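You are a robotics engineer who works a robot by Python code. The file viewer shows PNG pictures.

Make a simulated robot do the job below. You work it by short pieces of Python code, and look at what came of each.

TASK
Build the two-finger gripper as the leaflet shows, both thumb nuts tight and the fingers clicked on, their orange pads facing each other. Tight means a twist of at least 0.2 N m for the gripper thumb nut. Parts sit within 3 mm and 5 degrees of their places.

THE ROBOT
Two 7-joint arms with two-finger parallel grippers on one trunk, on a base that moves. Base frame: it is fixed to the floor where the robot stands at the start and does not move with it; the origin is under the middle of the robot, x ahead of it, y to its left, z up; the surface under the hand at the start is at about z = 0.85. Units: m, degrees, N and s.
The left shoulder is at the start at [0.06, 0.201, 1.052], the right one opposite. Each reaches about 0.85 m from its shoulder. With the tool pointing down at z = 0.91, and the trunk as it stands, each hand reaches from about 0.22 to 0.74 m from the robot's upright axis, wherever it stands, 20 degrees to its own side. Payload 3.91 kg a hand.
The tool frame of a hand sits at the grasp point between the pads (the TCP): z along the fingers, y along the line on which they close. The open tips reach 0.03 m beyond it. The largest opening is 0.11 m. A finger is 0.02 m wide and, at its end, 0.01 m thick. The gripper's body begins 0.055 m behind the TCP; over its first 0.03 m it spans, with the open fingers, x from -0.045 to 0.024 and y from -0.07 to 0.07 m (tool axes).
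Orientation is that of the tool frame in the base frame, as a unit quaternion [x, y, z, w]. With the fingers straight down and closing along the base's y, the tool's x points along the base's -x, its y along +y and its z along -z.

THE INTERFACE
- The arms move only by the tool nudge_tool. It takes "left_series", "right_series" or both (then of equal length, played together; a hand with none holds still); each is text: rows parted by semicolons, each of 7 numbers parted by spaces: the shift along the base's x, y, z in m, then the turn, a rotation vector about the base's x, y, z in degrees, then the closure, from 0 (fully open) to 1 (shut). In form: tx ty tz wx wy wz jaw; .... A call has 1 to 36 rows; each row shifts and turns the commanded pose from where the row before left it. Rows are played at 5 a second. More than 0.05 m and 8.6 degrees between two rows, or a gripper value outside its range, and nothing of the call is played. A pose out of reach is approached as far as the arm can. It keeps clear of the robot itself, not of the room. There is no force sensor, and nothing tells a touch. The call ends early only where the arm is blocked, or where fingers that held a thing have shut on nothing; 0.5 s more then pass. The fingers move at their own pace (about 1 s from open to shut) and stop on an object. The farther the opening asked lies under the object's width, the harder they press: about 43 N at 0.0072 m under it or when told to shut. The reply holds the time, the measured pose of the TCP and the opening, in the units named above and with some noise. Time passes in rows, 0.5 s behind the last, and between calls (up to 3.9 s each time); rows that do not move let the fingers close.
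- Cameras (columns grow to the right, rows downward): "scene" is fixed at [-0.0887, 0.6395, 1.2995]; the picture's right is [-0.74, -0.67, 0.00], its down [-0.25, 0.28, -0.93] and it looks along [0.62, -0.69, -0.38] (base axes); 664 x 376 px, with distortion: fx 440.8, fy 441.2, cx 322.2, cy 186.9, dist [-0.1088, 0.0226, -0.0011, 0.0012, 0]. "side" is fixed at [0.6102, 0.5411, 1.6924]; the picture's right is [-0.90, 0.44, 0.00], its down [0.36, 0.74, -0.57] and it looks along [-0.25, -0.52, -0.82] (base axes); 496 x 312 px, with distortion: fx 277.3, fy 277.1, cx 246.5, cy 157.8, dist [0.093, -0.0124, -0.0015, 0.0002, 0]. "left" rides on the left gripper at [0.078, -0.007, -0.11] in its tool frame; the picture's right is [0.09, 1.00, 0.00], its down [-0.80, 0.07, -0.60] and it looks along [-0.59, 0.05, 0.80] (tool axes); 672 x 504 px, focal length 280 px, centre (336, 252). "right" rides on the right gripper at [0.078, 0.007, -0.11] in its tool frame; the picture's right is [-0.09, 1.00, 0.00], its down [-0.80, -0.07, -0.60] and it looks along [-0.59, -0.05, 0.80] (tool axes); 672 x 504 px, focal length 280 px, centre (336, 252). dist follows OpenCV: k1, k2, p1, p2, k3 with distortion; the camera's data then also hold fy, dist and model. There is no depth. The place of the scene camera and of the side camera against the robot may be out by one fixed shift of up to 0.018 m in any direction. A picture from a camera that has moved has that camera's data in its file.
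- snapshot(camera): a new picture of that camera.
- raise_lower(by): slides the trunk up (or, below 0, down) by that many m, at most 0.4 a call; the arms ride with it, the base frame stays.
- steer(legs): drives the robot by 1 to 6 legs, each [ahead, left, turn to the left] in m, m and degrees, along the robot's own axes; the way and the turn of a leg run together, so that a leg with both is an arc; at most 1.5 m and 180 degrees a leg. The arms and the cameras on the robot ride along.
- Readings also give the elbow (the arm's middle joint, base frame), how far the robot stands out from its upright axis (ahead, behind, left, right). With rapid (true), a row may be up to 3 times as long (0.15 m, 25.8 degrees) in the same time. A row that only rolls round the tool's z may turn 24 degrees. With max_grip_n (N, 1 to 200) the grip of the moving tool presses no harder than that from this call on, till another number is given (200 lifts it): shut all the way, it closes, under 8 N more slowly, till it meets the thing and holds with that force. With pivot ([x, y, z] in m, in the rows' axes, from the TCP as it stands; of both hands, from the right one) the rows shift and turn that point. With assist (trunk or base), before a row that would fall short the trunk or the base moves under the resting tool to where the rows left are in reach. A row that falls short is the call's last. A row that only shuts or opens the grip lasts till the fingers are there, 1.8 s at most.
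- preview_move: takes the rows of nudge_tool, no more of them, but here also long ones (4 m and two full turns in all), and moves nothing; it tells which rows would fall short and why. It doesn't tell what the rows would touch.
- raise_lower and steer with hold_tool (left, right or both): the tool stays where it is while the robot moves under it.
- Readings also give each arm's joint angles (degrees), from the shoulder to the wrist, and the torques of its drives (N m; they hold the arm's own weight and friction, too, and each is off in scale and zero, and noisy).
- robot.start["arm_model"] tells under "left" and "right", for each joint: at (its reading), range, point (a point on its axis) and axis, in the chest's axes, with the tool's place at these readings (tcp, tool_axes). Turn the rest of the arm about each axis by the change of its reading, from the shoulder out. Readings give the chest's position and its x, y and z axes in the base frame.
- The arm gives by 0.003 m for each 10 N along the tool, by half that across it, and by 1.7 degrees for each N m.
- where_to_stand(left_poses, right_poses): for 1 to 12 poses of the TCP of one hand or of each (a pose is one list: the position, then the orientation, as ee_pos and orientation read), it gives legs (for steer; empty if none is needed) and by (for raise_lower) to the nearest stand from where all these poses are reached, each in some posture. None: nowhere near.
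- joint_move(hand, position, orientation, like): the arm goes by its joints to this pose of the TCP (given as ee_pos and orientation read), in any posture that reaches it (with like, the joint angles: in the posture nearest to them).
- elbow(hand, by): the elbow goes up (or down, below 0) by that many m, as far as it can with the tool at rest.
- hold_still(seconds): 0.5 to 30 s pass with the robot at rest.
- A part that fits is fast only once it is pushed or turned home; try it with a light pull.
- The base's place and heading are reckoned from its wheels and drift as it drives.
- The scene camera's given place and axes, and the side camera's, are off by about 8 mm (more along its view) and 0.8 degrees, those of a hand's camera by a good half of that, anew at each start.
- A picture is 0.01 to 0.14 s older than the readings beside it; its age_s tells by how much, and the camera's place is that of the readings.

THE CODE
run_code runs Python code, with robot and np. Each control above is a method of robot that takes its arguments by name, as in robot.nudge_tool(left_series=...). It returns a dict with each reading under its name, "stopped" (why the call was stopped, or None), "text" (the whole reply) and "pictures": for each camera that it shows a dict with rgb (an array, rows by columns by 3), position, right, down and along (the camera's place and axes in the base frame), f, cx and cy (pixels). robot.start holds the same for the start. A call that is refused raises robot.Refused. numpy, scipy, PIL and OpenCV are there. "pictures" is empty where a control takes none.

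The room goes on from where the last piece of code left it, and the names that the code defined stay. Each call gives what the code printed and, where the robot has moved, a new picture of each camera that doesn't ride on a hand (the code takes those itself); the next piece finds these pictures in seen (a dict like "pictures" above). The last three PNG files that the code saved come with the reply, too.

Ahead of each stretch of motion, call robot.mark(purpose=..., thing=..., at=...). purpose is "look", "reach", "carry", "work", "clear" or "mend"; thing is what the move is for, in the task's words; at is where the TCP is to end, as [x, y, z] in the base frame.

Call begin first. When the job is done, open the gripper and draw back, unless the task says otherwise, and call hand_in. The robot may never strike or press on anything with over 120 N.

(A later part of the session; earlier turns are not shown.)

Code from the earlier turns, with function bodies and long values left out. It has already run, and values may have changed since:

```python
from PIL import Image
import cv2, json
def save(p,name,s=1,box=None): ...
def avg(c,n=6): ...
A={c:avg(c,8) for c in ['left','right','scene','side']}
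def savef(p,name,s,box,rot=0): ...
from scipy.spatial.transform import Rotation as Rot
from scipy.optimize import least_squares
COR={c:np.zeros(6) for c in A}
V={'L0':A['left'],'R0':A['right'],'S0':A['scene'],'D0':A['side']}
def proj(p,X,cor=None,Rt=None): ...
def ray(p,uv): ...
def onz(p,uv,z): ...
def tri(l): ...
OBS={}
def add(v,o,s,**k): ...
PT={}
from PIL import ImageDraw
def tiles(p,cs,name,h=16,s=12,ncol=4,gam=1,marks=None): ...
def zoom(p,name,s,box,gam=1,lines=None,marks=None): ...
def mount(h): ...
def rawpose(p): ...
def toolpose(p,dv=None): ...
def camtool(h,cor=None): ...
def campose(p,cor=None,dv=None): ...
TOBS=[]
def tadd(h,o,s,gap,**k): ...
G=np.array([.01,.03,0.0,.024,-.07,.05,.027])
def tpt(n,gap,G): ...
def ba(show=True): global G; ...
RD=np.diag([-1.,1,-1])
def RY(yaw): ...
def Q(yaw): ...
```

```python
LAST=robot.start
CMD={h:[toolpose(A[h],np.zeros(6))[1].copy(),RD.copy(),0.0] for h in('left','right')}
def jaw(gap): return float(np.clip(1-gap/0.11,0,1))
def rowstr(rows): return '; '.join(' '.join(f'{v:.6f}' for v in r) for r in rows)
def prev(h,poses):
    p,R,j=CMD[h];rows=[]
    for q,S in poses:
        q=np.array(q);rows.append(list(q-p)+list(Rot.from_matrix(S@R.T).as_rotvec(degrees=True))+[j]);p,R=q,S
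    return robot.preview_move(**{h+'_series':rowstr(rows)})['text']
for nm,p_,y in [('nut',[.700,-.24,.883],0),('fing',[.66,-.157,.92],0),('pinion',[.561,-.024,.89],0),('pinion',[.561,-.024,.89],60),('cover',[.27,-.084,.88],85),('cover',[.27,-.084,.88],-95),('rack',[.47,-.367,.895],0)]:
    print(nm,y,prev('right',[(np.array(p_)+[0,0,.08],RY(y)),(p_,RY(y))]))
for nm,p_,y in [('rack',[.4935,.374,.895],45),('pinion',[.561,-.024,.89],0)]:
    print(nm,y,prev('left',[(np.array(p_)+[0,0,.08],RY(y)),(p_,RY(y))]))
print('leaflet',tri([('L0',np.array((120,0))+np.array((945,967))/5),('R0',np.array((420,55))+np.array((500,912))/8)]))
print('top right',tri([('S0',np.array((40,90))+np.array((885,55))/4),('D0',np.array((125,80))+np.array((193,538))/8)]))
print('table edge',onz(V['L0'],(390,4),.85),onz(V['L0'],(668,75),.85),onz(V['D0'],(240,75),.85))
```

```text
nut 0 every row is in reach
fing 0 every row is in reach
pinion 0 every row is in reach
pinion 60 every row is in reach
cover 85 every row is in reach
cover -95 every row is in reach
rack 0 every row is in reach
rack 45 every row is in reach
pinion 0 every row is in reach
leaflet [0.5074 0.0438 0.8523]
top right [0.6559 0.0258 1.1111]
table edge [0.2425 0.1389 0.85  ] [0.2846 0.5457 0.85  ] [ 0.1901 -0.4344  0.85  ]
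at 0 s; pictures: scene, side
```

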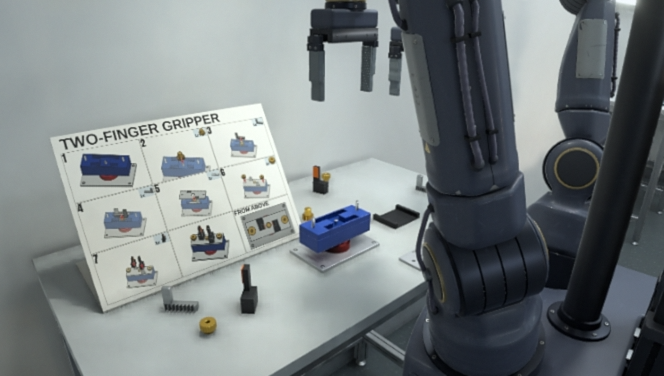

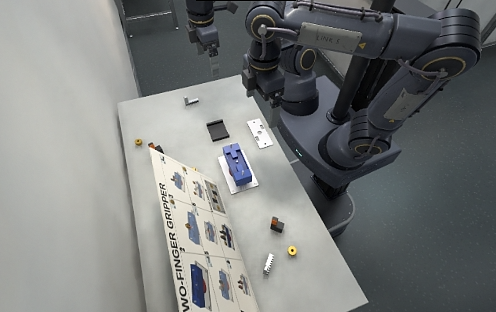

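```python
from scipy.interpolate import PchipInterpolator
from scipy.ndimage import gaussian_filter1d
def dense(h,wps,smooth=0.012):
    # wps: (pos,R,jaw); returns dense path with rounded corners
    p,R,j=CMD[h];ps=[p];Rs=[R];js=[j];us=[0]
    for q,S,k in wps:
        q=np.array(ps[-1] if q is None else q,float);S=Rs[-1] if S is None else S;k=js[-1] if k is None else k
        ang=np.degrees(Rot.from_matrix(S@Rs[-1].T).magnitude())
        us.append(us[-1]+max(np.linalg.norm(q-ps[-1]),ang*0.05/8.6,1e-5));ps.append(q);Rs.append(S);js.append(k)
    u=np.linspace(0,us[-1],600);ps=np.array(ps)
    X=np.stack([np.interp(u,us,ps[:,i]) for i in range(3)]+[u,np.interp(u,us,js)],1)
    if len(wps)>1:
        sg=min(smooth/(u[1]-u[0]),100);pad=np.vstack([2*X[0]-X[:0:-1],X,2*X[-1]-X[-2::-1]])
        X=gaussian_filter1d(pad,sg,axis=0)[599:1199]
    from scipy.spatial.transform import Slerp
    return u,X,Slerp(us,Rot.from_matrix(np.array(Rs)))
def prof(n):
    if n<=2: return np.linspace(0,1,n+1)
    k=np.arange(n)+.5;m=min(3,n/2);v=np.minimum(1,np.minimum(k,n-k)/m);return np.r_[0,np.cumsum(v)/v.sum()]
def yawof(R): return np.degrees(np.arctan2(-R[0,1],R[1,1]))
def report(r,hs=('left','right')):
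    global LAST;LAST=r
    print('t',r.get('time_s'),'stopped',r['stopped'],'chest',r['chest position'])
    for h in hs:
        R=Rot.from_quat(r[h+'_orientation']).as_matrix()
        print(' ',h,r[h+'_ee_pos'],'err mm',((np.array(r[h+'_ee_pos'])-CMD[h][0])*1000).round(1),'rot err',Rot.from_matrix(R@CMD[h][1].T).as_rotvec(degrees=True).round(2),'gap',r[h+'_finger_gap'],'\n    q',r[h+'_joint angles'],'tau',r[h+'_joint torques'])
def go(left=None,right=None,step=0.04,n=None,dry=False,smooth=0.012,quiet=False,**kw):
    D={h:dense(h,w,smooth) for h,w in(('left',left),('right',right)) if w}
    Lm=max(d[0][-1] for d in D.values())
    if n is None:
        n=1
        while np.diff(prof(n)).max()*Lm>step: n+=1
    s=prof(n);rows={};ends={}
    for h,(u,X,sl) in D.items():
        Y=np.stack([np.interp(s*u[-1],u,X[:,i]) for i in range(5)],1);Rs=sl(np.clip(Y[:,3],0,u[-1]*(1-1e-12)))
        rows[h]=[list(Y[i+1,:3]-Y[i,:3])+list((Rs[i+1]*Rs[i].inv()).as_rotvec(degrees=True))+[float(np.clip(Y[i+1,4],0,1))] for i in range(n)]
        ends[h]=[Y[-1,:3].copy(),Rs[n].as_matrix(),float(np.clip(Y[-1,4],0,1))]
    args={h+'_series':rowstr(rows[h]) for h in rows}
    if dry: print(n,'rows',robot.preview_move(**args)['text']);return
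    r=robot.nudge_tool(**args,**kw)
    for h in rows: CMD[h]=ends[h]
    if not quiet or r['stopped']: report(r,list(rows))
    if r['stopped']: print(r['text'])
    return r
def grip(h,gap,**kw):
    j=jaw(gap);r=robot.nudge_tool(**{h+'_series':rowstr([[0]*6+[j]])},**kw);CMD[h][2]=j;report(r,[h]);return r
def snap(c,name,n=4):
    p=avg(c,n);p['cam']=c;V[name]=p
    if c in CMD:
        R,t=toolpose(p);p['cmd']=[CMD[c][0].copy(),CMD[c][1].copy()]
        print(name,'tool from cam',t,'-cmd mm',((t-CMD[c][0])*1000).round(1),Rot.from_matrix(R@CMD[c][1].T).as_rotvec(degrees=True).round(2))
    return p
a=onz(V['L0'],np.array((430,120))+np.array((562,725))/12,.85);b=onz(V['L0'],np.array((430,120))+np.array((685,985))/12,.85)
print('rackL yaw',np.degrees(np.arctan2(*(b-a)[1::-1])))
a=onz(V['S0'],np.array((150,255))+np.array((580,555))/12,.86);b=onz(V['S0'],np.array((150,255))+np.array((275,548))/12,.86)
yl=np.degrees(np.arctan2(*(b-a)[1::-1]));print('rackL yaw',yl)
Lw=[([.46,.35,1.03],RY(44),jaw(.04)),([.4935,.374,.945],RY(44),jaw(.035))]
Rw=[([.555,-.035,1.0],RY(84.3),jaw(.045)),([.561,-.0243,.935],RY(84.3),jaw(.04))]
go(Lw,Rw,dry=True)
zoom(A['scene'],'s.png',8,(290,0,420,110),0.7)
```

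```text
rackL yaw 41.6859869915713
rackL yaw 43.20793319961581
17 rows every row is in reach
at 0 s; pictures: scene, side, s.png
```

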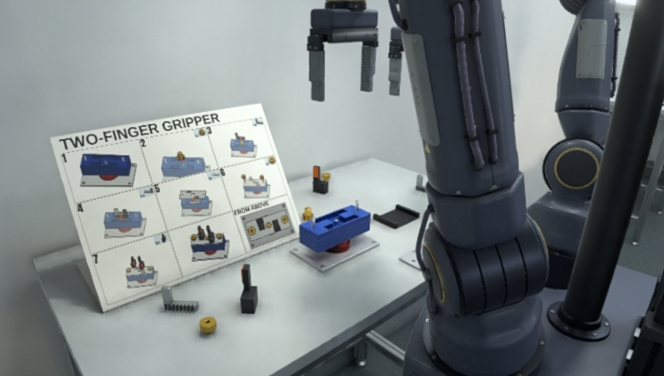

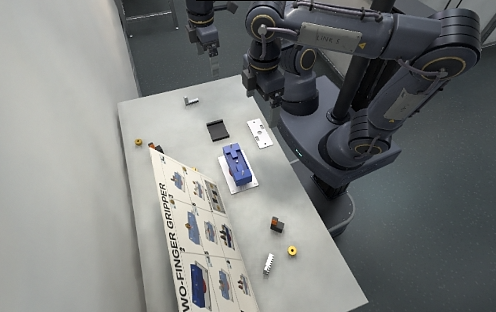

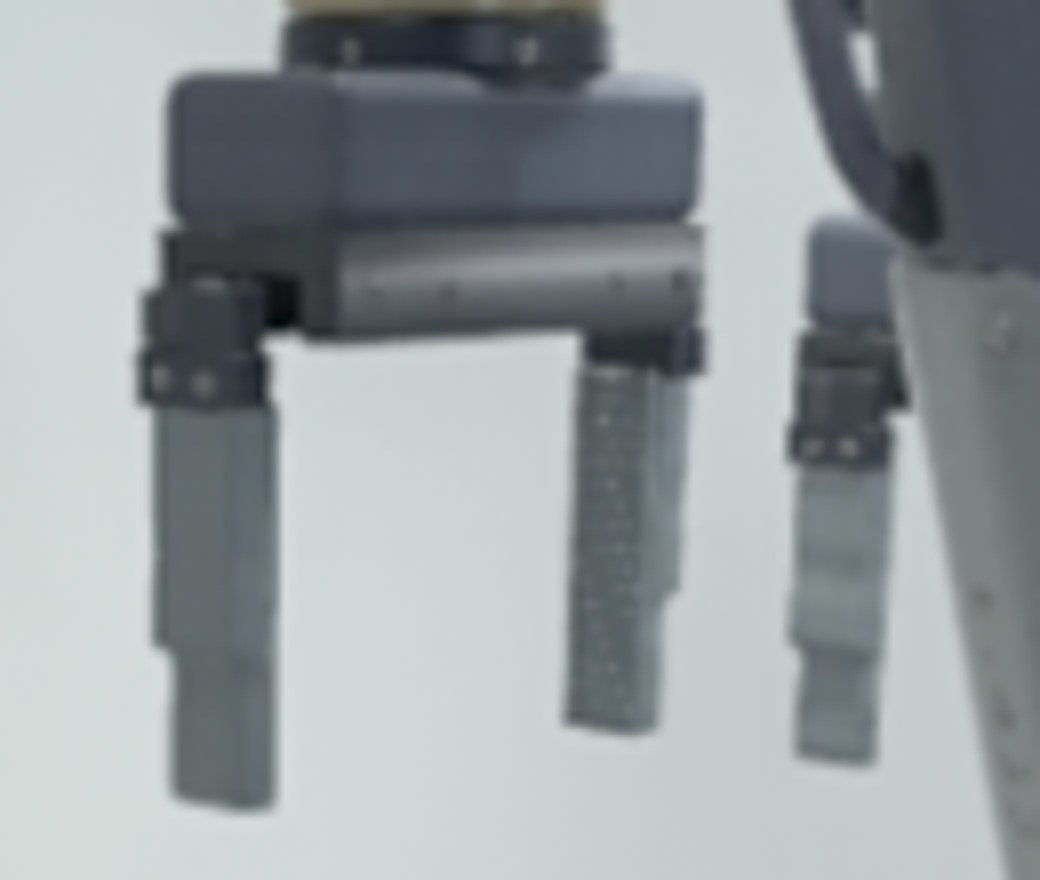

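```python
robot.mark(purpose='reach',thing='pinion',at=[.561,-.0243,.935])
Lw=[([.47,.35,1.03],RY(42.5),jaw(.04)),([.4935,.374,.945],RY(42.5),jaw(.035))]
r=go(Lw,Rw)
snap('left','L1');snap('right','R1')
zoom(V['L1'],'l.png',2,(0,0,672,380));zoom(V['R1'],'r.png',2,(0,0,672,380))
```

```text
t 4.7 stopped None chest [0.0024, 0.0002, 1.0517]
  left [0.4926, 0.3742, 0.9469] err mm [-0.9  0.2  1.9] rot err [-0.11 -0.04 -0.15] gap 0.0358 
    q [0.8, 31.4, -22.8, 86.7, -8.5, 57.1, 26.7] tau [-4.63, -12.63, 0.8, -5.69, 0.03, 0.03, 0.05]
  right [0.5599, -0.0257, 0.935] err mm [-1.1 -1.4 -0. ] rot err [ 0.16 -0.01 -0.3 ] gap 0.0422 
    q [-9.7, 56.0, 21.8, 69.5, -38.7, 70.3, -42.7] tau [-5.61, -17.23, 2.07, -5.04, 0.0, -0.01, -0.06]
L1 tool from cam [0.4921 0.3742 0.9464] -cmd mm [-1.4  0.2  1.4] [ 0.06 -0.04 -0.14]
R1 tool from cam [ 0.5598 -0.0254  0.937 ] -cmd mm [-1.2 -1.1  2. ] [ 0.33  0.01 -0.21]
at 5 s; pictures: scene, side, l.png, r.png
```

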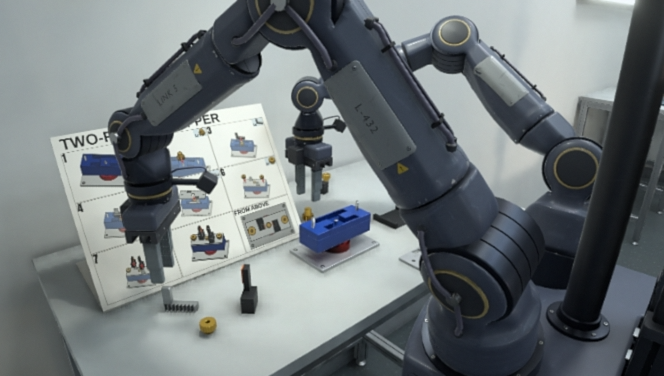

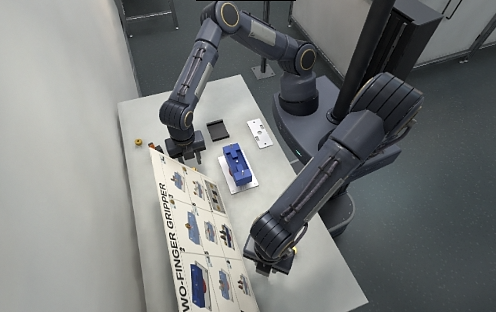

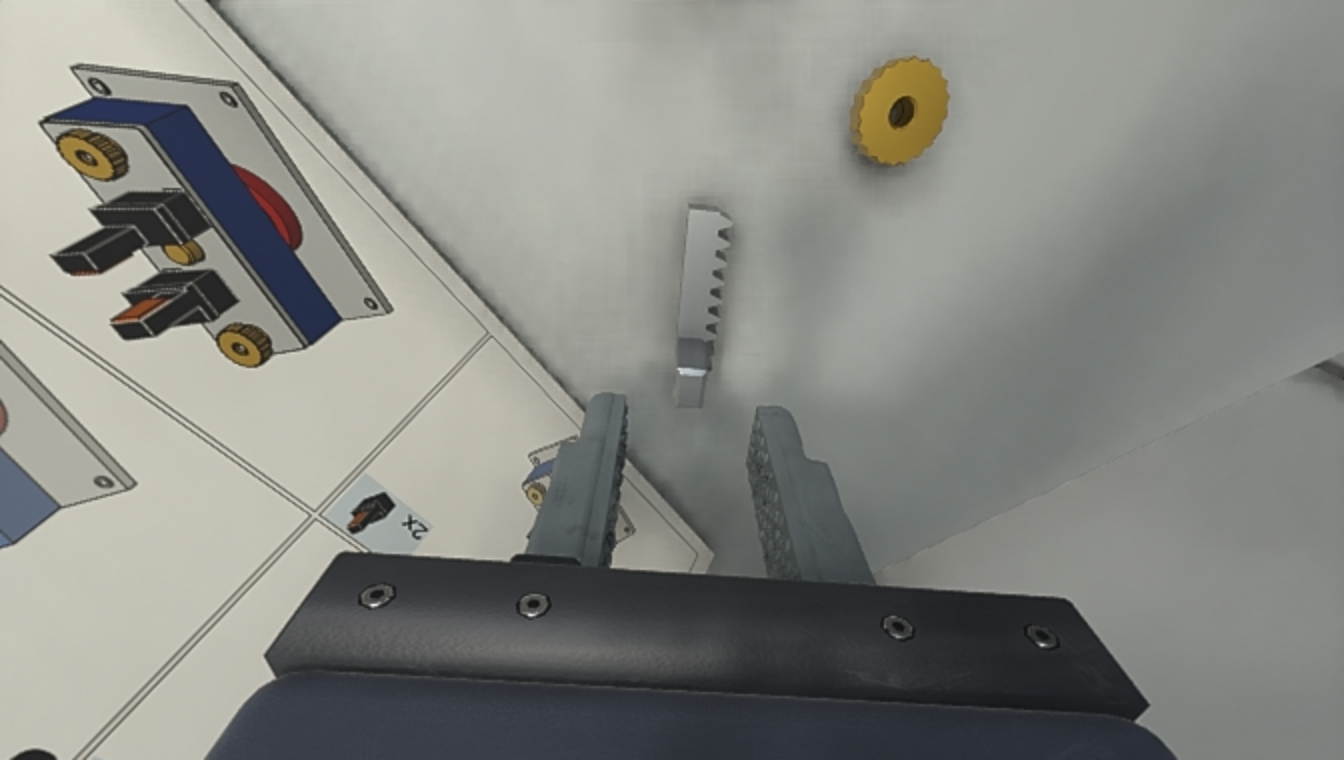

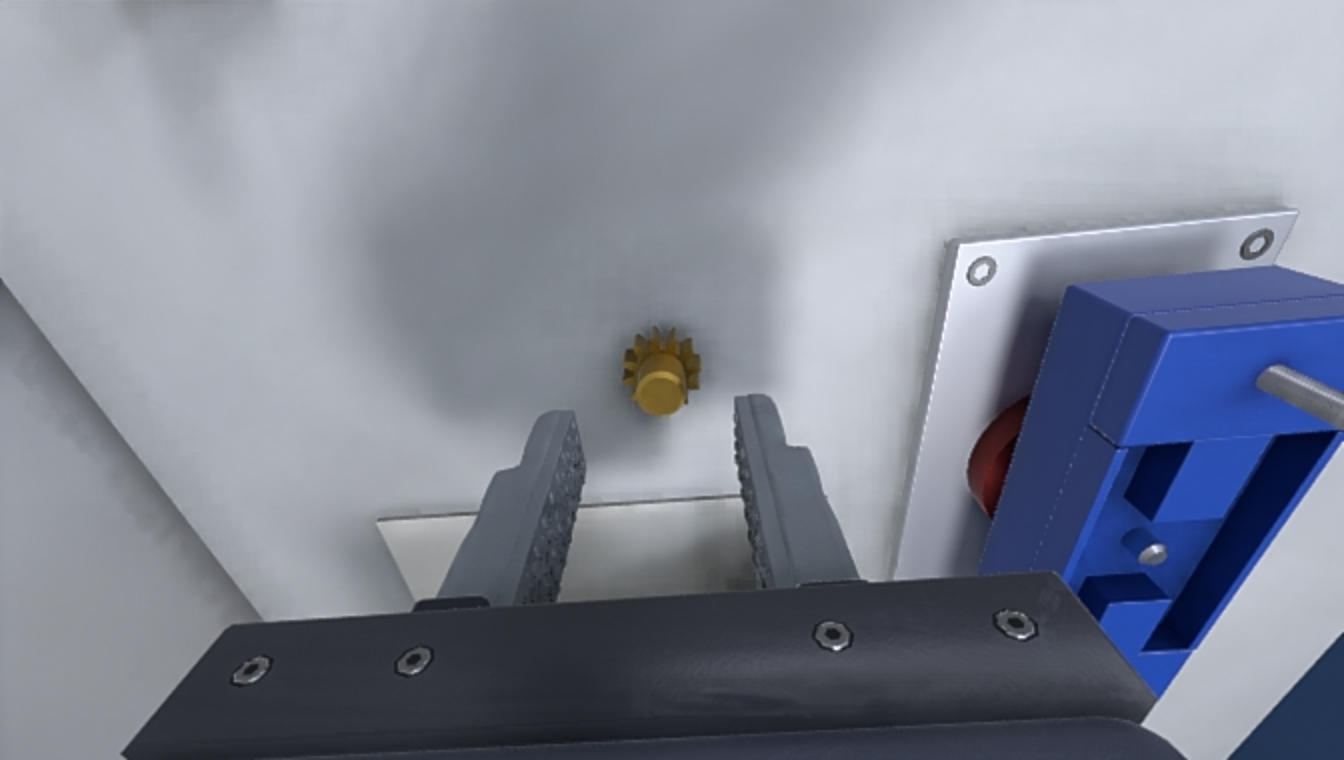

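```python
zoom(V['R1'],'r.png',6,(460,95,672,355),0.8)
zoom(V['R1'],'r2.png',20,(300,155,360,215),0.7)
zoom(V['L1'],'l.png',10,(300,95,400,235),0.8)
print(LAST['text'])
```

```text
time_s: 4.7
left_ee_pos: [0.4926, 0.3742, 0.9469]
left_orientation: [-0.361, 0.932, -0.001, 0.0]
left_finger_gap: 0.0358
left_joint angles: [0.8, 31.4, -22.8, 86.7, -8.5, 57.1, 26.7]
left_joint torques: [-4.63, -12.63, 0.8, -5.69, 0.03, 0.03, 0.05]
left_elbow: [0.2376, 0.2999, 1.3213]
right_ee_pos: [0.5599, -0.0257, 0.935]
right_orientation: [-0.669, 0.743, 0.001, 0.001]
right_finger_gap: 0.0422
right_joint angles: [-9.7, 56.0, 21.8, 69.5, -38.7, 70.3, -42.7]
right_joint torques: [-5.61, -17.23, 2.07, -5.04, 0.0, -0.01, -0.06]
right_elbow: [0.3368, -0.2199, 1.247]
left joints allow a turn about the tool's z of: [220.0, -190.0]
right joints allow a turn about the tool's z of: [260.0, -140.0]
trunk travel left (down, up): [-0.496, 0.094]
robot x, y, heading: [0.0015, 0.0013, 0.1]
stands out: [0.618, 0.287, 0.432, 0.298]
chest position: [0.0024, 0.0002, 1.0517]
chest axes: [[1.0, 0.0, -0.0024], [0.0, 1.0, -0.0007], [0.0024, 0.0007, 1.0]]
at 5 s; pictures: r.png, r2.png, l.png
```

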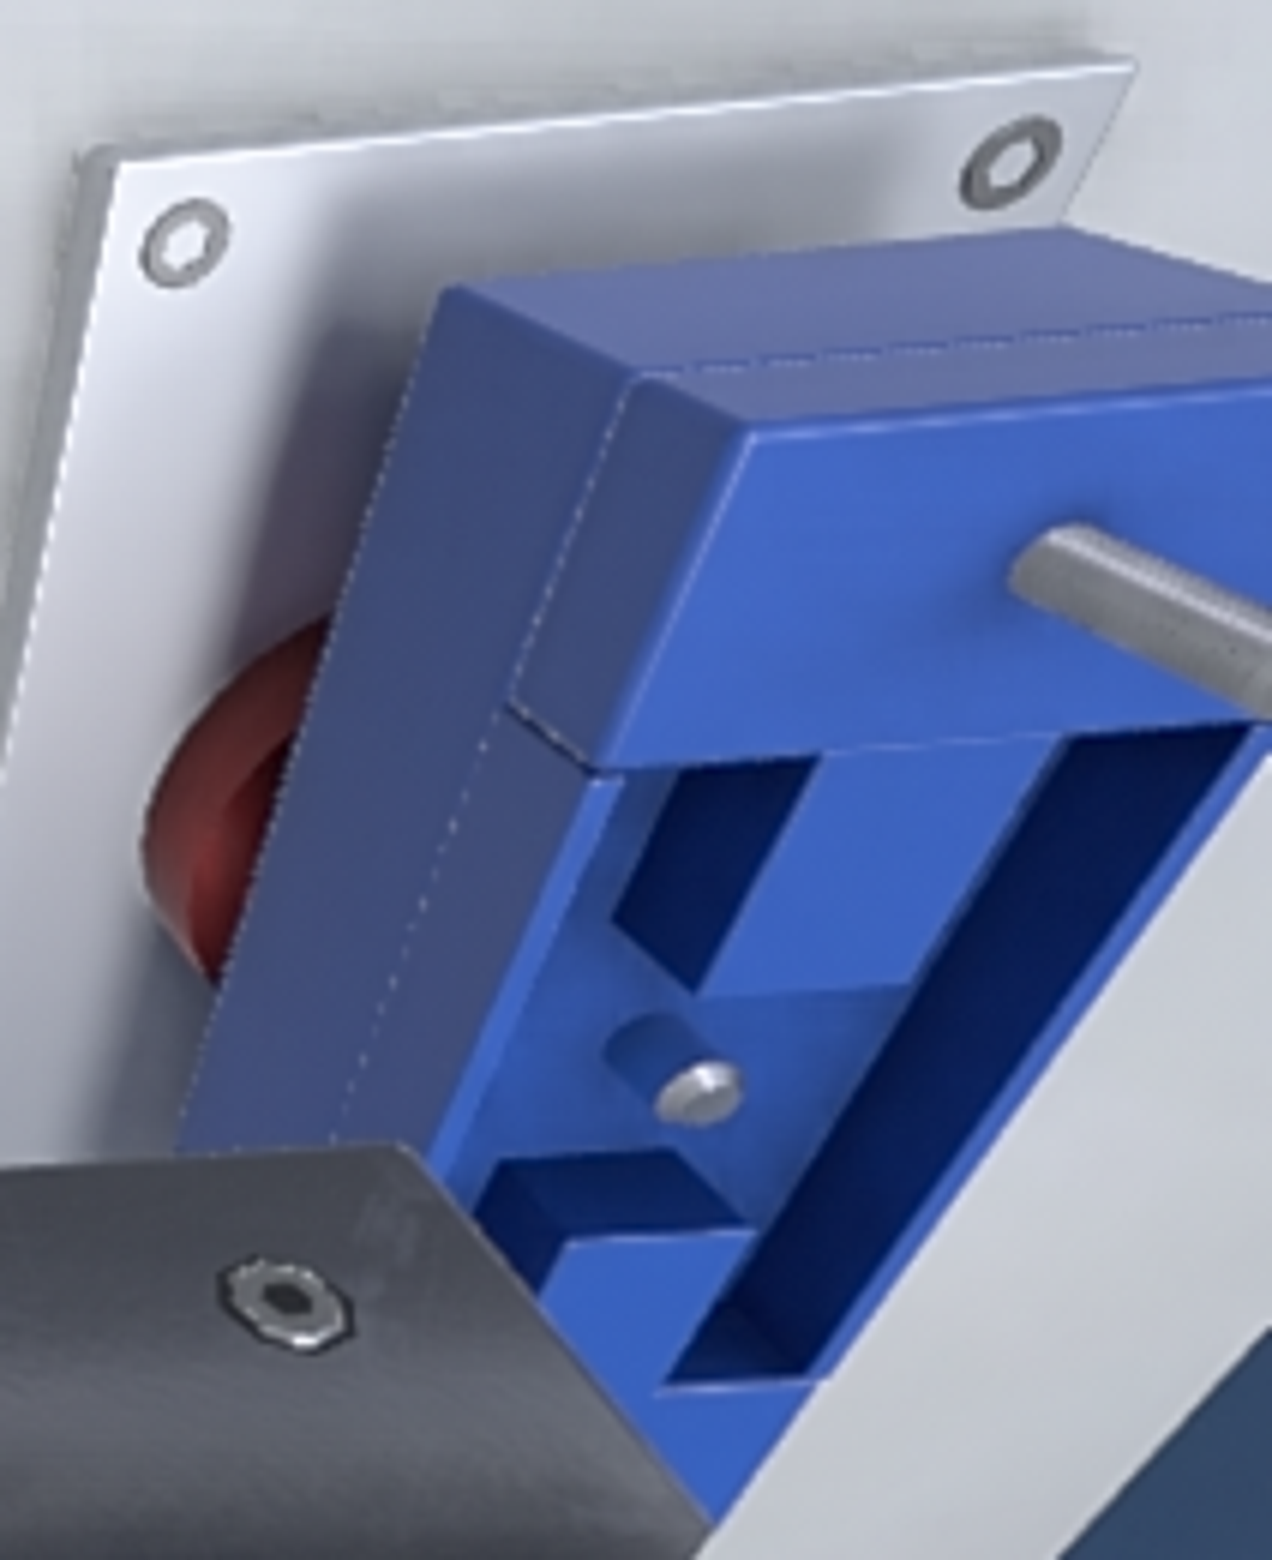

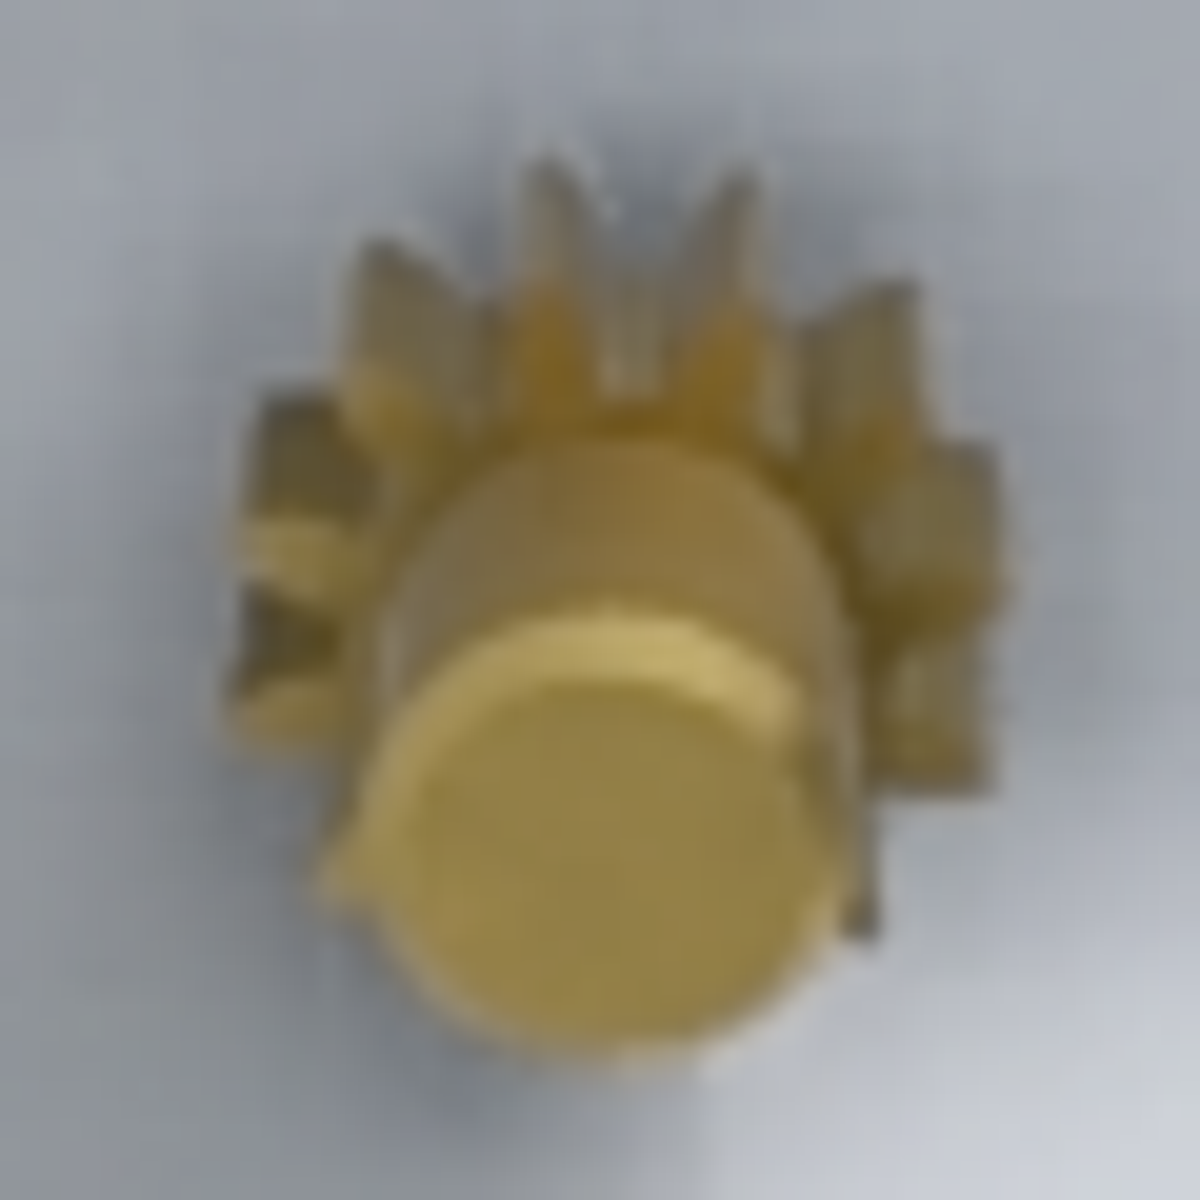

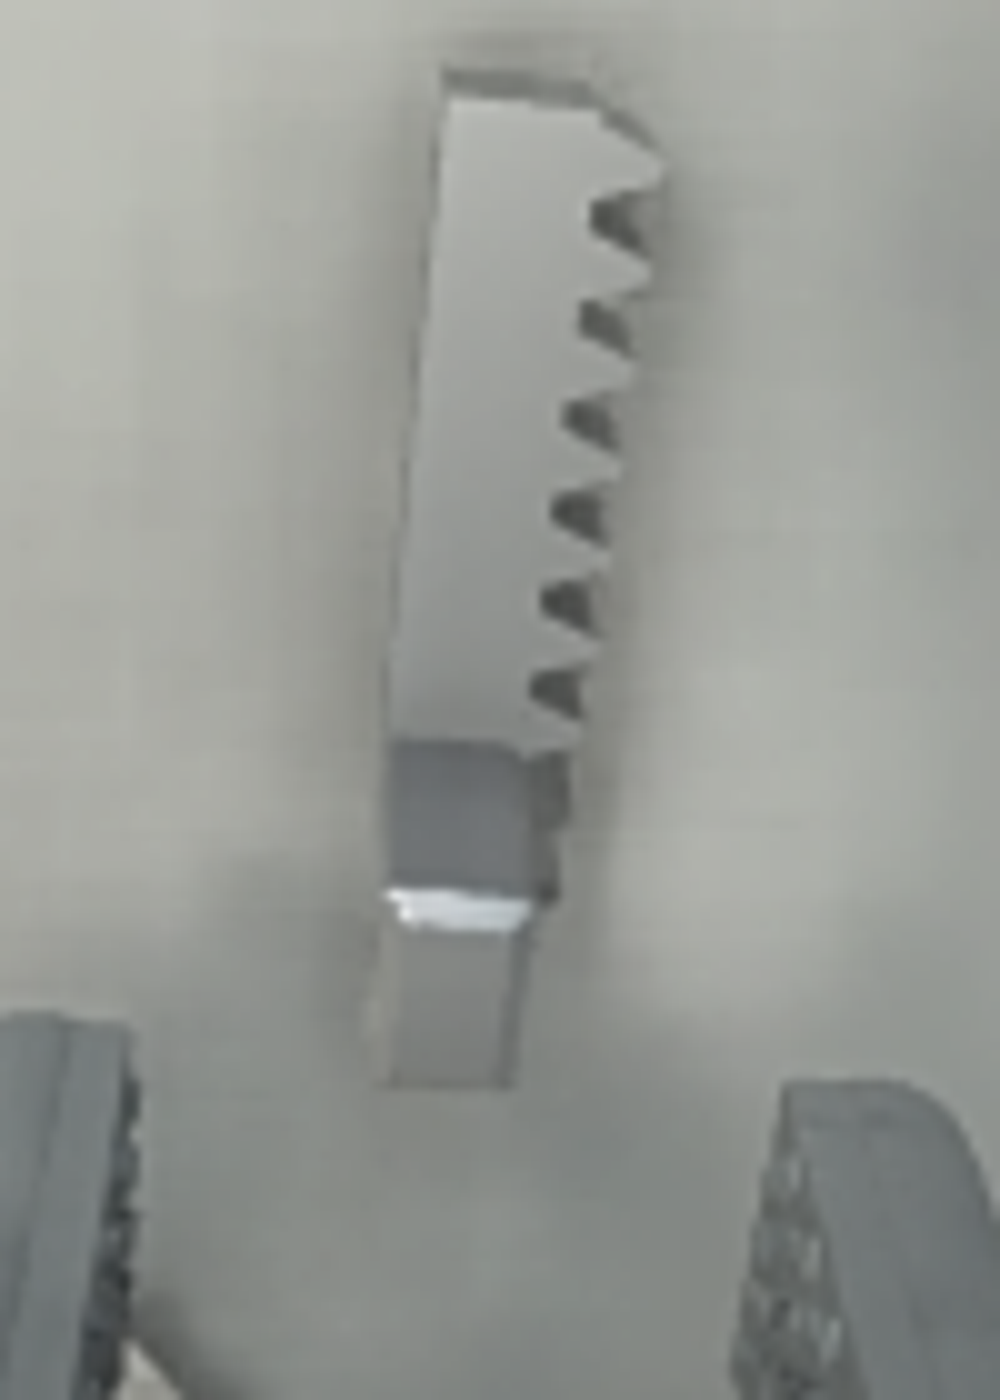

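```python
add('R1',(460,95),6,b10=(116,160),b00=(1137,62),s10=(185,243),s00=(1011,162),h10=(745,430),pin=(706,1097),i10=(697,997),i00=(910,985),i11=(565,1243),i01=(755,1230),f11=(500,1160),f01=(672,1148))
add('R0',(420,55),8,i00=(680,447),i10=(637,582),i01=(900,450),i11=(848,585),f01=(855,437),f11=(808,567))
add('R1',(300,155),20,pinion=(603,865))
add('L1',(0,0),2,nutL=(902,111))
add('L1',(300,95),10,postL=(452,1005))
ba()
p=V['R1']
for nm,z,pts in(('bot',.85,[(545,152),(742,168),(378,238),(912,285),(262,402),(995,455)]),('top',.86,[(543,285),(742,305),(355,378),(912,425),(242,543),(1000,595),(228,722),(985,770),(322,885),(865,935)])):
    X=np.array([onz(p,np.array((300,155))+np.array(q)/20,z) for q in pts])[:,:2]
    s=least_squares(lambda x:np.linalg.norm(X-x[:2],axis=1)-x[2],[.561,-.024,.014],x_scale=.001,ftol=1e-14,gtol=1e-14)
    print(nm,s.x,np.degrees(np.arctan2(*(X-s.x[:2]).T[::-1]))%30)
```

```text
left [-3.9624  0.7775 -6.5538] [-0.2432 -0.3617 -0.0322] sd [0.2004 0.8588 1.4836] [0.1188 0.0674 0.0469]
right [ 4.6005 -0.22    3.5024] [ 0.3803 -0.2103  0.205 ] sd [0.2083 0.8526 1.4317] [0.1193 0.0694 0.0441]
scene [ 5.2291 -7.8737  1.0086] [ 0.0775 -0.4672 -0.7585] sd [1.9234 2.5036 1.8729] [0.1444 0.1149 0.14  ]
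side [-13.9834   2.8099  17.4591] [ 0.4976 -0.2281  0.2028] sd [3.6884 3.8574 2.5536] [0.2213 0.2215 0.1422]
G [ 0.0096  0.0302  0.0007  0.023  -0.063   0.046   0.0253] [0.0001 0.0014 0.0004 0.0006 0.0015 0.0006 0.0003]
L0 [-0.0802  0.0133  1.1076] [ 0.0174 -0.0239 -0.0204]
R0 [-0.0362  0.3618 -0.0909] [-0.0009  0.0093  0.0553]
L1 [ 0.1068 -0.4059  0.0502] [-0.0026  0.0059 -0.0133]
R1 [-0.0023  0.0517 -0.9544] [-0.0203 -0.0188 -0.0068]
[0.2, 0.2, 0.1, 0.2, 0.2, 0.2, 0.1, 0.2, 0.1, 0.2, 0.1, 0.2, 0.3, 0.4, 0.0, 0.2]
b00 [ 0.3639 -0.0359  0.8573] {'L0': 0.3, 'R0': 0.8, 'S0': 0.6, 'R1': 0.2}
b01 [0.3796 0.1212 0.8573] {'L0': 0.3, 'R0': 0.2, 'S0': 0.1, 'D0': 0.4}
s00 [ 0.3734 -0.0286  0.8585] {'L0': 0.2, 'R0': 0.1, 'S0': 0.2, 'R1': 0.1}
s01 [0.3875 0.1121 0.8589] {'L0': 0.1, 'R0': 0.0, 'S0': 0.2}
h00 [ 0.3872 -0.0297  0.9199] {'L0': 0.2, 'R0': 0.1, 'S0': 0.4, 'D0': 0.0}
h01 [0.4007 0.1111 0.9199] {'L0': 0.1, 'R0': 0.3, 'S0': 0.2, 'D0': 0.4}
h11 [0.4551 0.1062 0.9198] {'L0': 0.2, 'R0': 0.2, 'S0': 0.5, 'D0': 0.3}
h10 [ 0.4408 -0.0357  0.9198] {'L0': 0.3, 'R0': 0.5, 'S0': 0.1, 'D0': 0.1, 'R1': 0.3}
pin [0.4208 0.0378 0.9169] {'L0': 0.2, 'R0': 0.3, 'S0': 0.3, 'D0': 0.2, 'R1': 0.2}
st0 [ 0.4151 -0.0203  0.9417] {'L0': 0.1, 'R0': 0.1, 'S0': 0.1}
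st1 [0.4269 0.0967 0.9402] {'L0': 0.4, 'R0': 0.2, 'S0': 0.2}
pinion [ 0.5598 -0.0232  0.877 ] {'L0': 1.0, 'S0': 0.1, 'R1': 0.2}
t00 [ 0.3733 -0.2071  0.8638] {'L0': 0.2, 'R0': 0.2, 'S0': 0.1, 'D0': 0.2}
t10 [ 0.4396 -0.2142  0.8642] {'L0': 0.3, 'R0': 0.2, 'S0': 0.1, 'D0': 0.2}
t11 [ 0.4484 -0.125   0.8634] {'L0': 0.2, 'R0': 0.1, 'S0': 0.6, 'D0': 0.6}
t01 [ 0.3818 -0.1183  0.8611] {'L0': 0.1, 'R0': 0.2, 'S0': 0.5, 'D0': 0.3}
c0 [ 0.2638 -0.1429  0.8555] {'L0': 0.0, 'D0': 0.1}
c1 [ 0.2754 -0.0258  0.8568] {'L0': 0.1, 'S0': 0.1, 'D0': 0.3}
cc [ 0.2695 -0.0841  0.8567] {'L0': 0.0, 'D0': 0.2}
b10 [ 0.4621 -0.0461  0.8574] {'R0': 0.3, 'D0': 0.8, 'R1': 0.0}
b11 [0.4776 0.1124 0.8573] {'R0': 0.1, 'S0': 0.3, 'D0': 0.2}
s10 [ 0.4545 -0.0366  0.8581] {'R0': 0.1, 'R1': 0.0}
nutR [ 0.6979 -0.2373  0.8666] {'R0': 0.0, 'S0': 0.2, 'D0': 0.2}
postR [ 0.4677 -0.3611  0.891 ] {'R0': 0.3, 'S0': 0.4, 'D0': 0.2, 'L0': 0.2}
fingR [ 0.6574 -0.1565  0.9222] {'R0': 0.2, 'S0': 0.2, 'D0': 0.1}
nutL [0.3967 0.359  0.868 ] {'L0': 0.3, 'S0': 0.3, 'D0': 0.2, 'L1': 0.2}
postL [0.4912 0.3738 0.8912] {'L0': 0.5, 'S0': 0.4, 'D0': 0.4, 'L1': 0.3}
fingL [0.4079 0.2721 0.9215] {'L0': 0.2, 'S0': 0.3, 'D0': 0.2}
i10 [0.4283 0.0211 0.92  ] {'R1': 0.1, 'R0': 0.2}
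i00 [0.41   0.0228 0.9205] {'R1': 0.0, 'R0': 0.1}
i11 [0.432  0.0534 0.9201] {'R1': 0.1, 'R0': 0.2}
i01 [0.4134 0.055  0.9203] {'R1': 0.0, 'R0': 0.0}
f11 [0.4317 0.0533 0.908 ] {'R1': 0.1, 'R0': 0.2}
f01 [0.4135 0.0551 0.9079] {'R1': 0.1, 'R0': 0.1}
bot [ 0.5595 -0.0236  0.0135] [29.6419  0.4771 27.9614 29.1959 29.5527 29.4502]
top [ 0.5599 -0.0225  0.0135] [28.1637 29.8159 28.6951 29.2269 29.3908 29.8162 27.5623  2.0971 27.1018 29.6338]
at 5 s; pictures: none, as the robot has not moved
```

```python
def ortho(p,c,yaw,z,w,h,res=0.0001,gam=.8,grid=0.005,name=None):
    # top view: image right = direction yaw, image up = yaw+90
    e1=np.array([np.cos(np.radians(yaw)),np.sin(np.radians(yaw)),0]);e2=np.array([-e1[1],e1[0],0])
    nx,ny=int(round(w/res)),int(round(h/res))
    a=(np.arange(nx)+.5-nx/2)*res;b=-(np.arange(ny)+.5-ny/2)*res
    X=np.array([c[0],c[1],z])+a[None,:,None]*e1+b[:,None,None]*e2
    uv=(proj(p,X)-.5).astype(np.float32)
    im=cv2.remap(p['rgb'].astype(np.float32),uv[...,0],uv[...,1],cv2.INTER_CUBIC)
    im=Image.fromarray((255*(np.clip(im,0,255)/255)**gam).astype(np.uint8));d=ImageDraw.Draw(im)
    if grid:
        for i in range(-int(w/2/grid),int(w/2/grid)+1):
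            for j in range(-int(h/2/grid),int(h/2/grid)+1):
                x=nx/2+i*grid/res;y=ny/2-j*grid/res;k=6 if i==j==0 else 1
                d.line((x-k,y,x+k,y),fill=(255,0,0));d.line((x,y-k,x,y+k),fill=(255,0,0))
    if name: im.save(name)
    return im
ortho(V['L1'],PT['postL']-0.02*np.array([.737,.676,0]),42.5,.8625,.08,.04,res=.00005,name='l.png')
ortho(V['L0'],PT['cc'],84.3,.8565,.16,.07,name='c.png')
# leaflet top view, rectified on the four screws
def leaf(p,src):
    src=np.array(src,np.float32)-.5
    dst=np.array([[800-707,500-407],[800+707,500-407],[800+707,500+407],[800-707,500+407]],np.float32)
    H=cv2.getPerspectiveTransform(src,dst)
    return Image.fromarray(np.clip(cv2.warpPerspective(p['rgb'].astype(np.float32),H,(1600,1000),flags=cv2.INTER_CUBIC),0,255).astype(np.uint8))
leaf(V['R0'],np.array((420,55))+np.array([(1263,1241),(729,1233),(658,980),(1163,991)])/8).save('r.png')
```

```text
at 5 s; pictures: l.png, c.png, r.png
```

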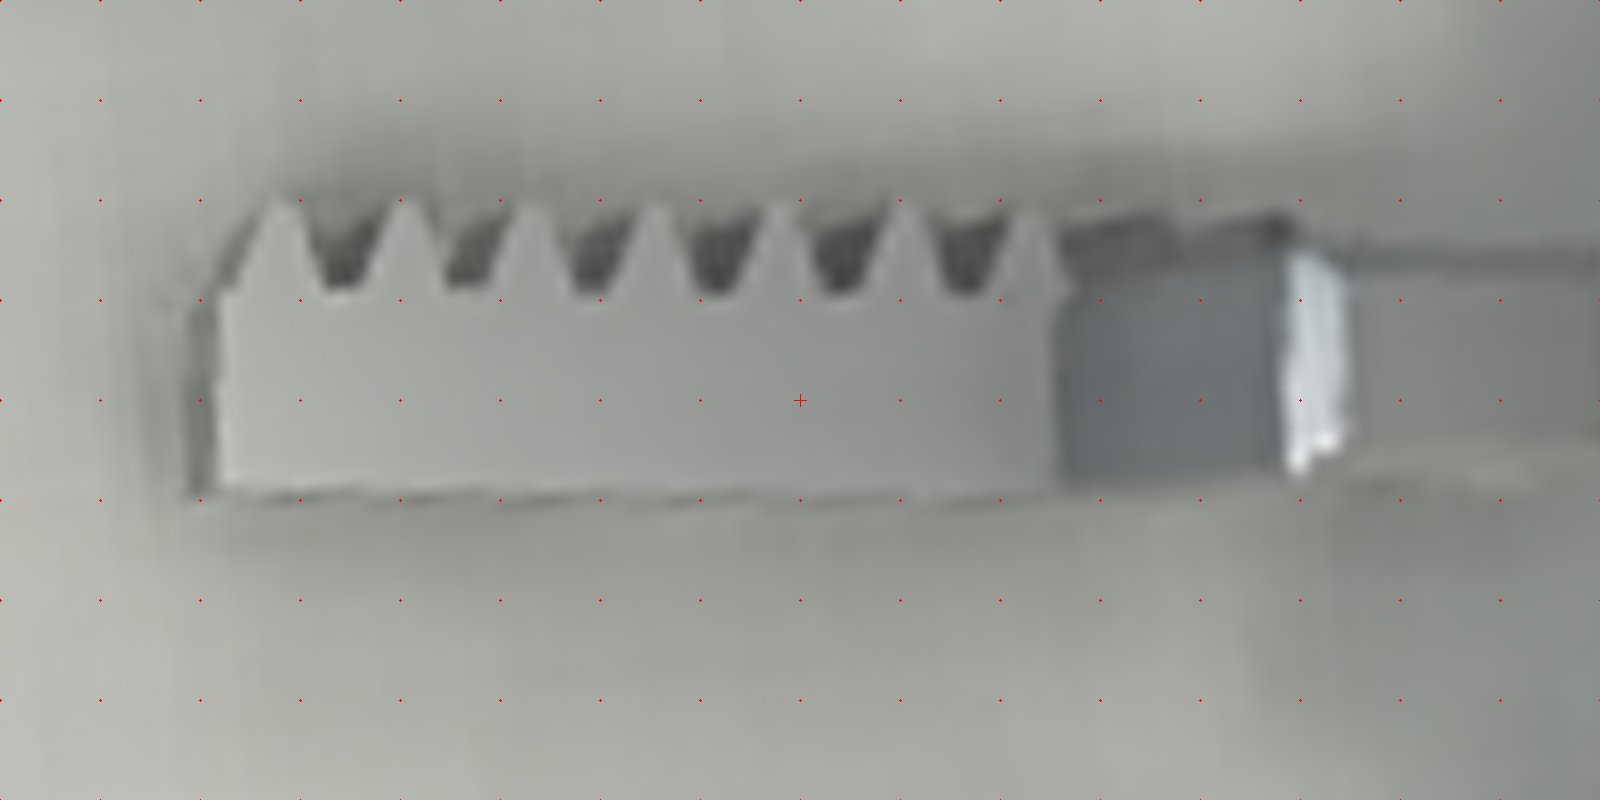

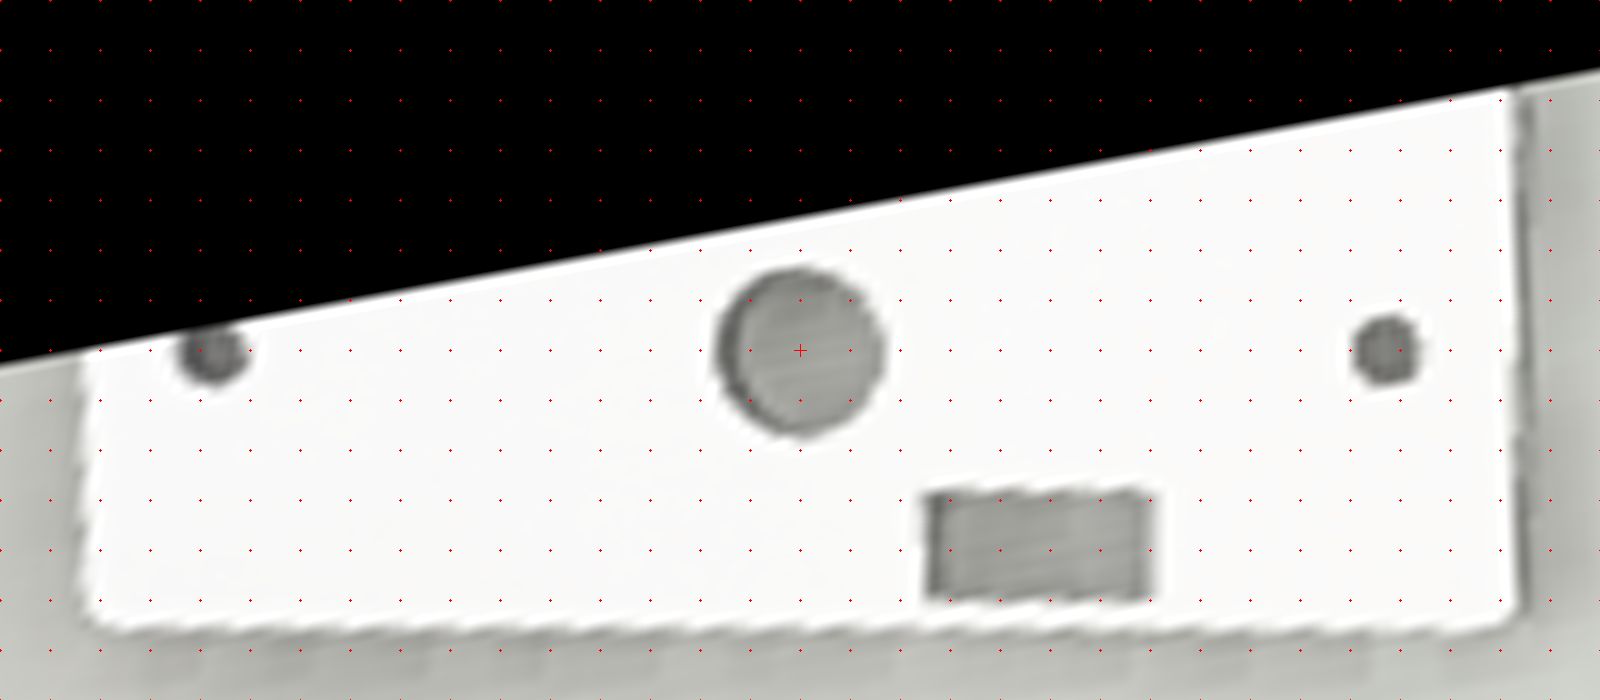

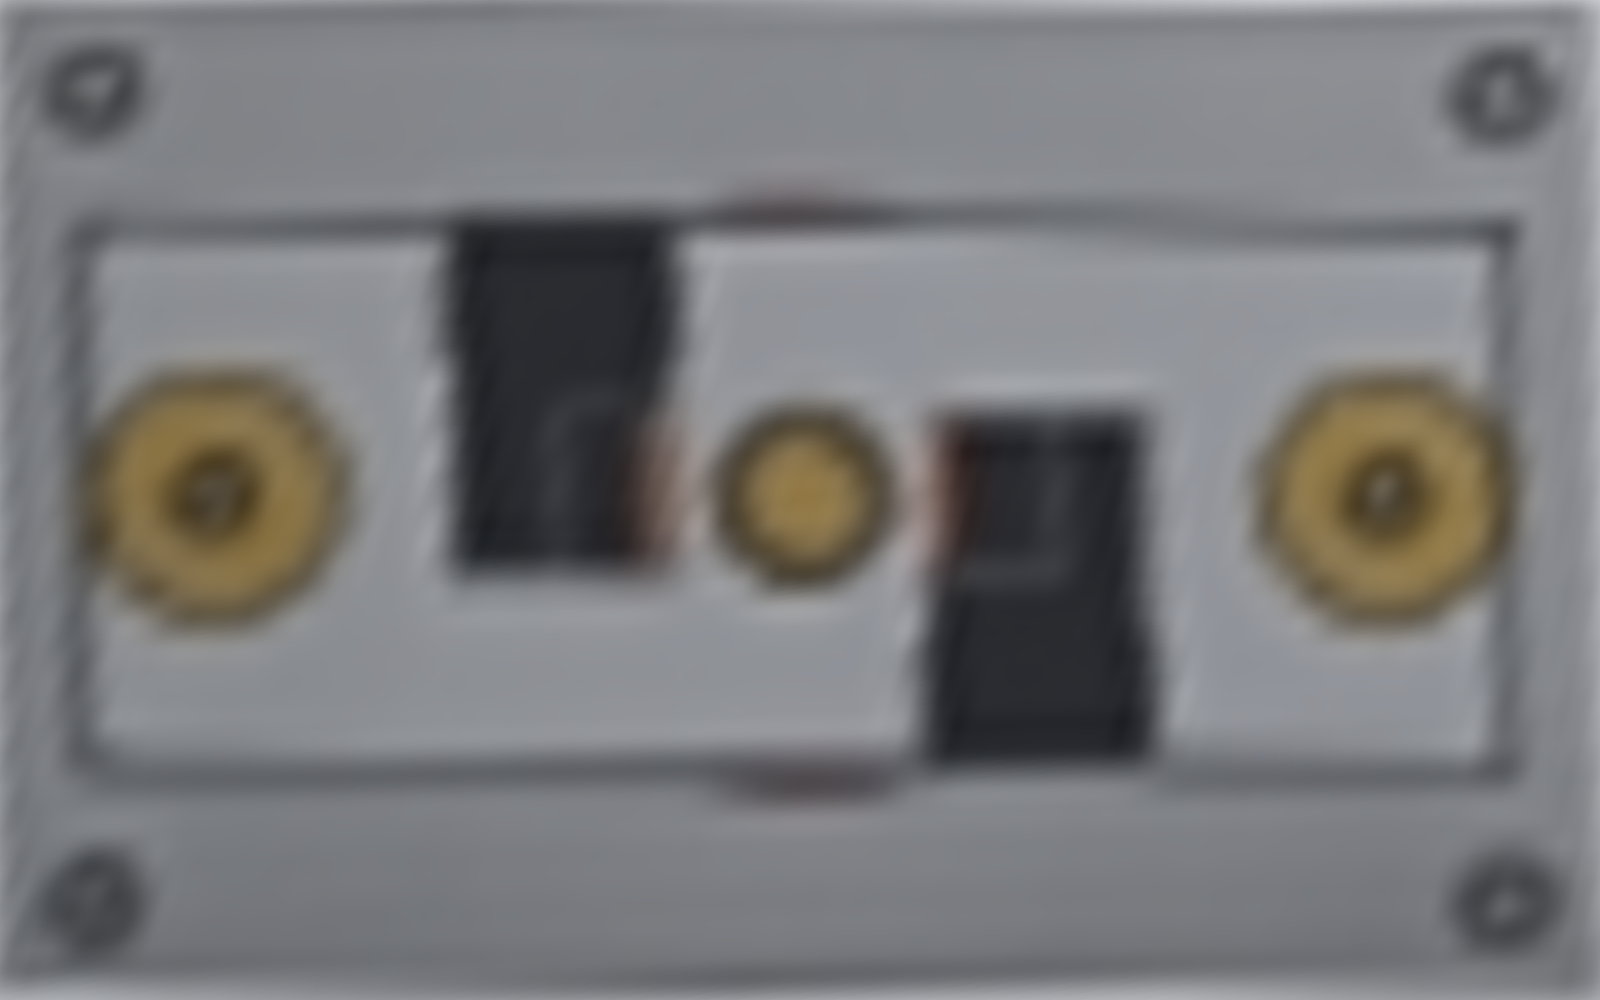

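```python
def off(v):  # commanded minus fitted tool place of a view
    return V[v]['cmd'][0]-toolpose(V[v])[1]
tgt=np.array([.5597,-.0229,.8958])+off('R1')
robot.mark(purpose='reach',thing='pinion',at=list(tgt))
go(right=[(tgt,None,jaw(.028))],step=.015)
snap('right','R2')
grip('right',0.0,max_grip_n=25)
snap('right','R3')
zoom(V['R2'],'r.png',4,(270,60,672,330),.8);zoom(V['R3'],'r2.png',12,(280,170,380,270),.7)
```

```text
t 6.1 stopped None chest [0.0024, 0.0003, 1.0513]
  right [0.5588, -0.0225, 0.8949] err mm [-2.1 -0.6  0.2] rot err [ 0.09  0.24 -0.14] gap 0.0281 
    q [-8.4, 59.7, 21.8, 70.7, -41.2, 66.4, -41.0] tau [-5.5, -17.59, 2.06, -4.76, 0.02, 0.0, -0.08]
R2 tool from cam [ 0.5584 -0.0221  0.8952] -cmd mm [-2.4 -0.2  0.5] [ 0.19  0.24 -0.38]
t 7.3 stopped None chest [0.0024, 0.0002, 1.0513]
  right [0.5598, -0.0223, 0.8952] err mm [-1.1 -0.4  0.5] rot err [ 0.02  0.49 -0.3 ] gap 0.015 
    q [-8.5, 59.9, 21.7, 70.5, -41.2, 66.7, -41.0] tau [-5.88, -18.26, 2.21, -4.56, -0.02, -0.08, -0.03]
R3 tool from cam [ 0.5607 -0.0225  0.8941] -cmd mm [-0.2 -0.6 -0.6] [ 0.07  0.39 -0.35]
at 7 s; pictures: scene, side, r.png, r2.png
```

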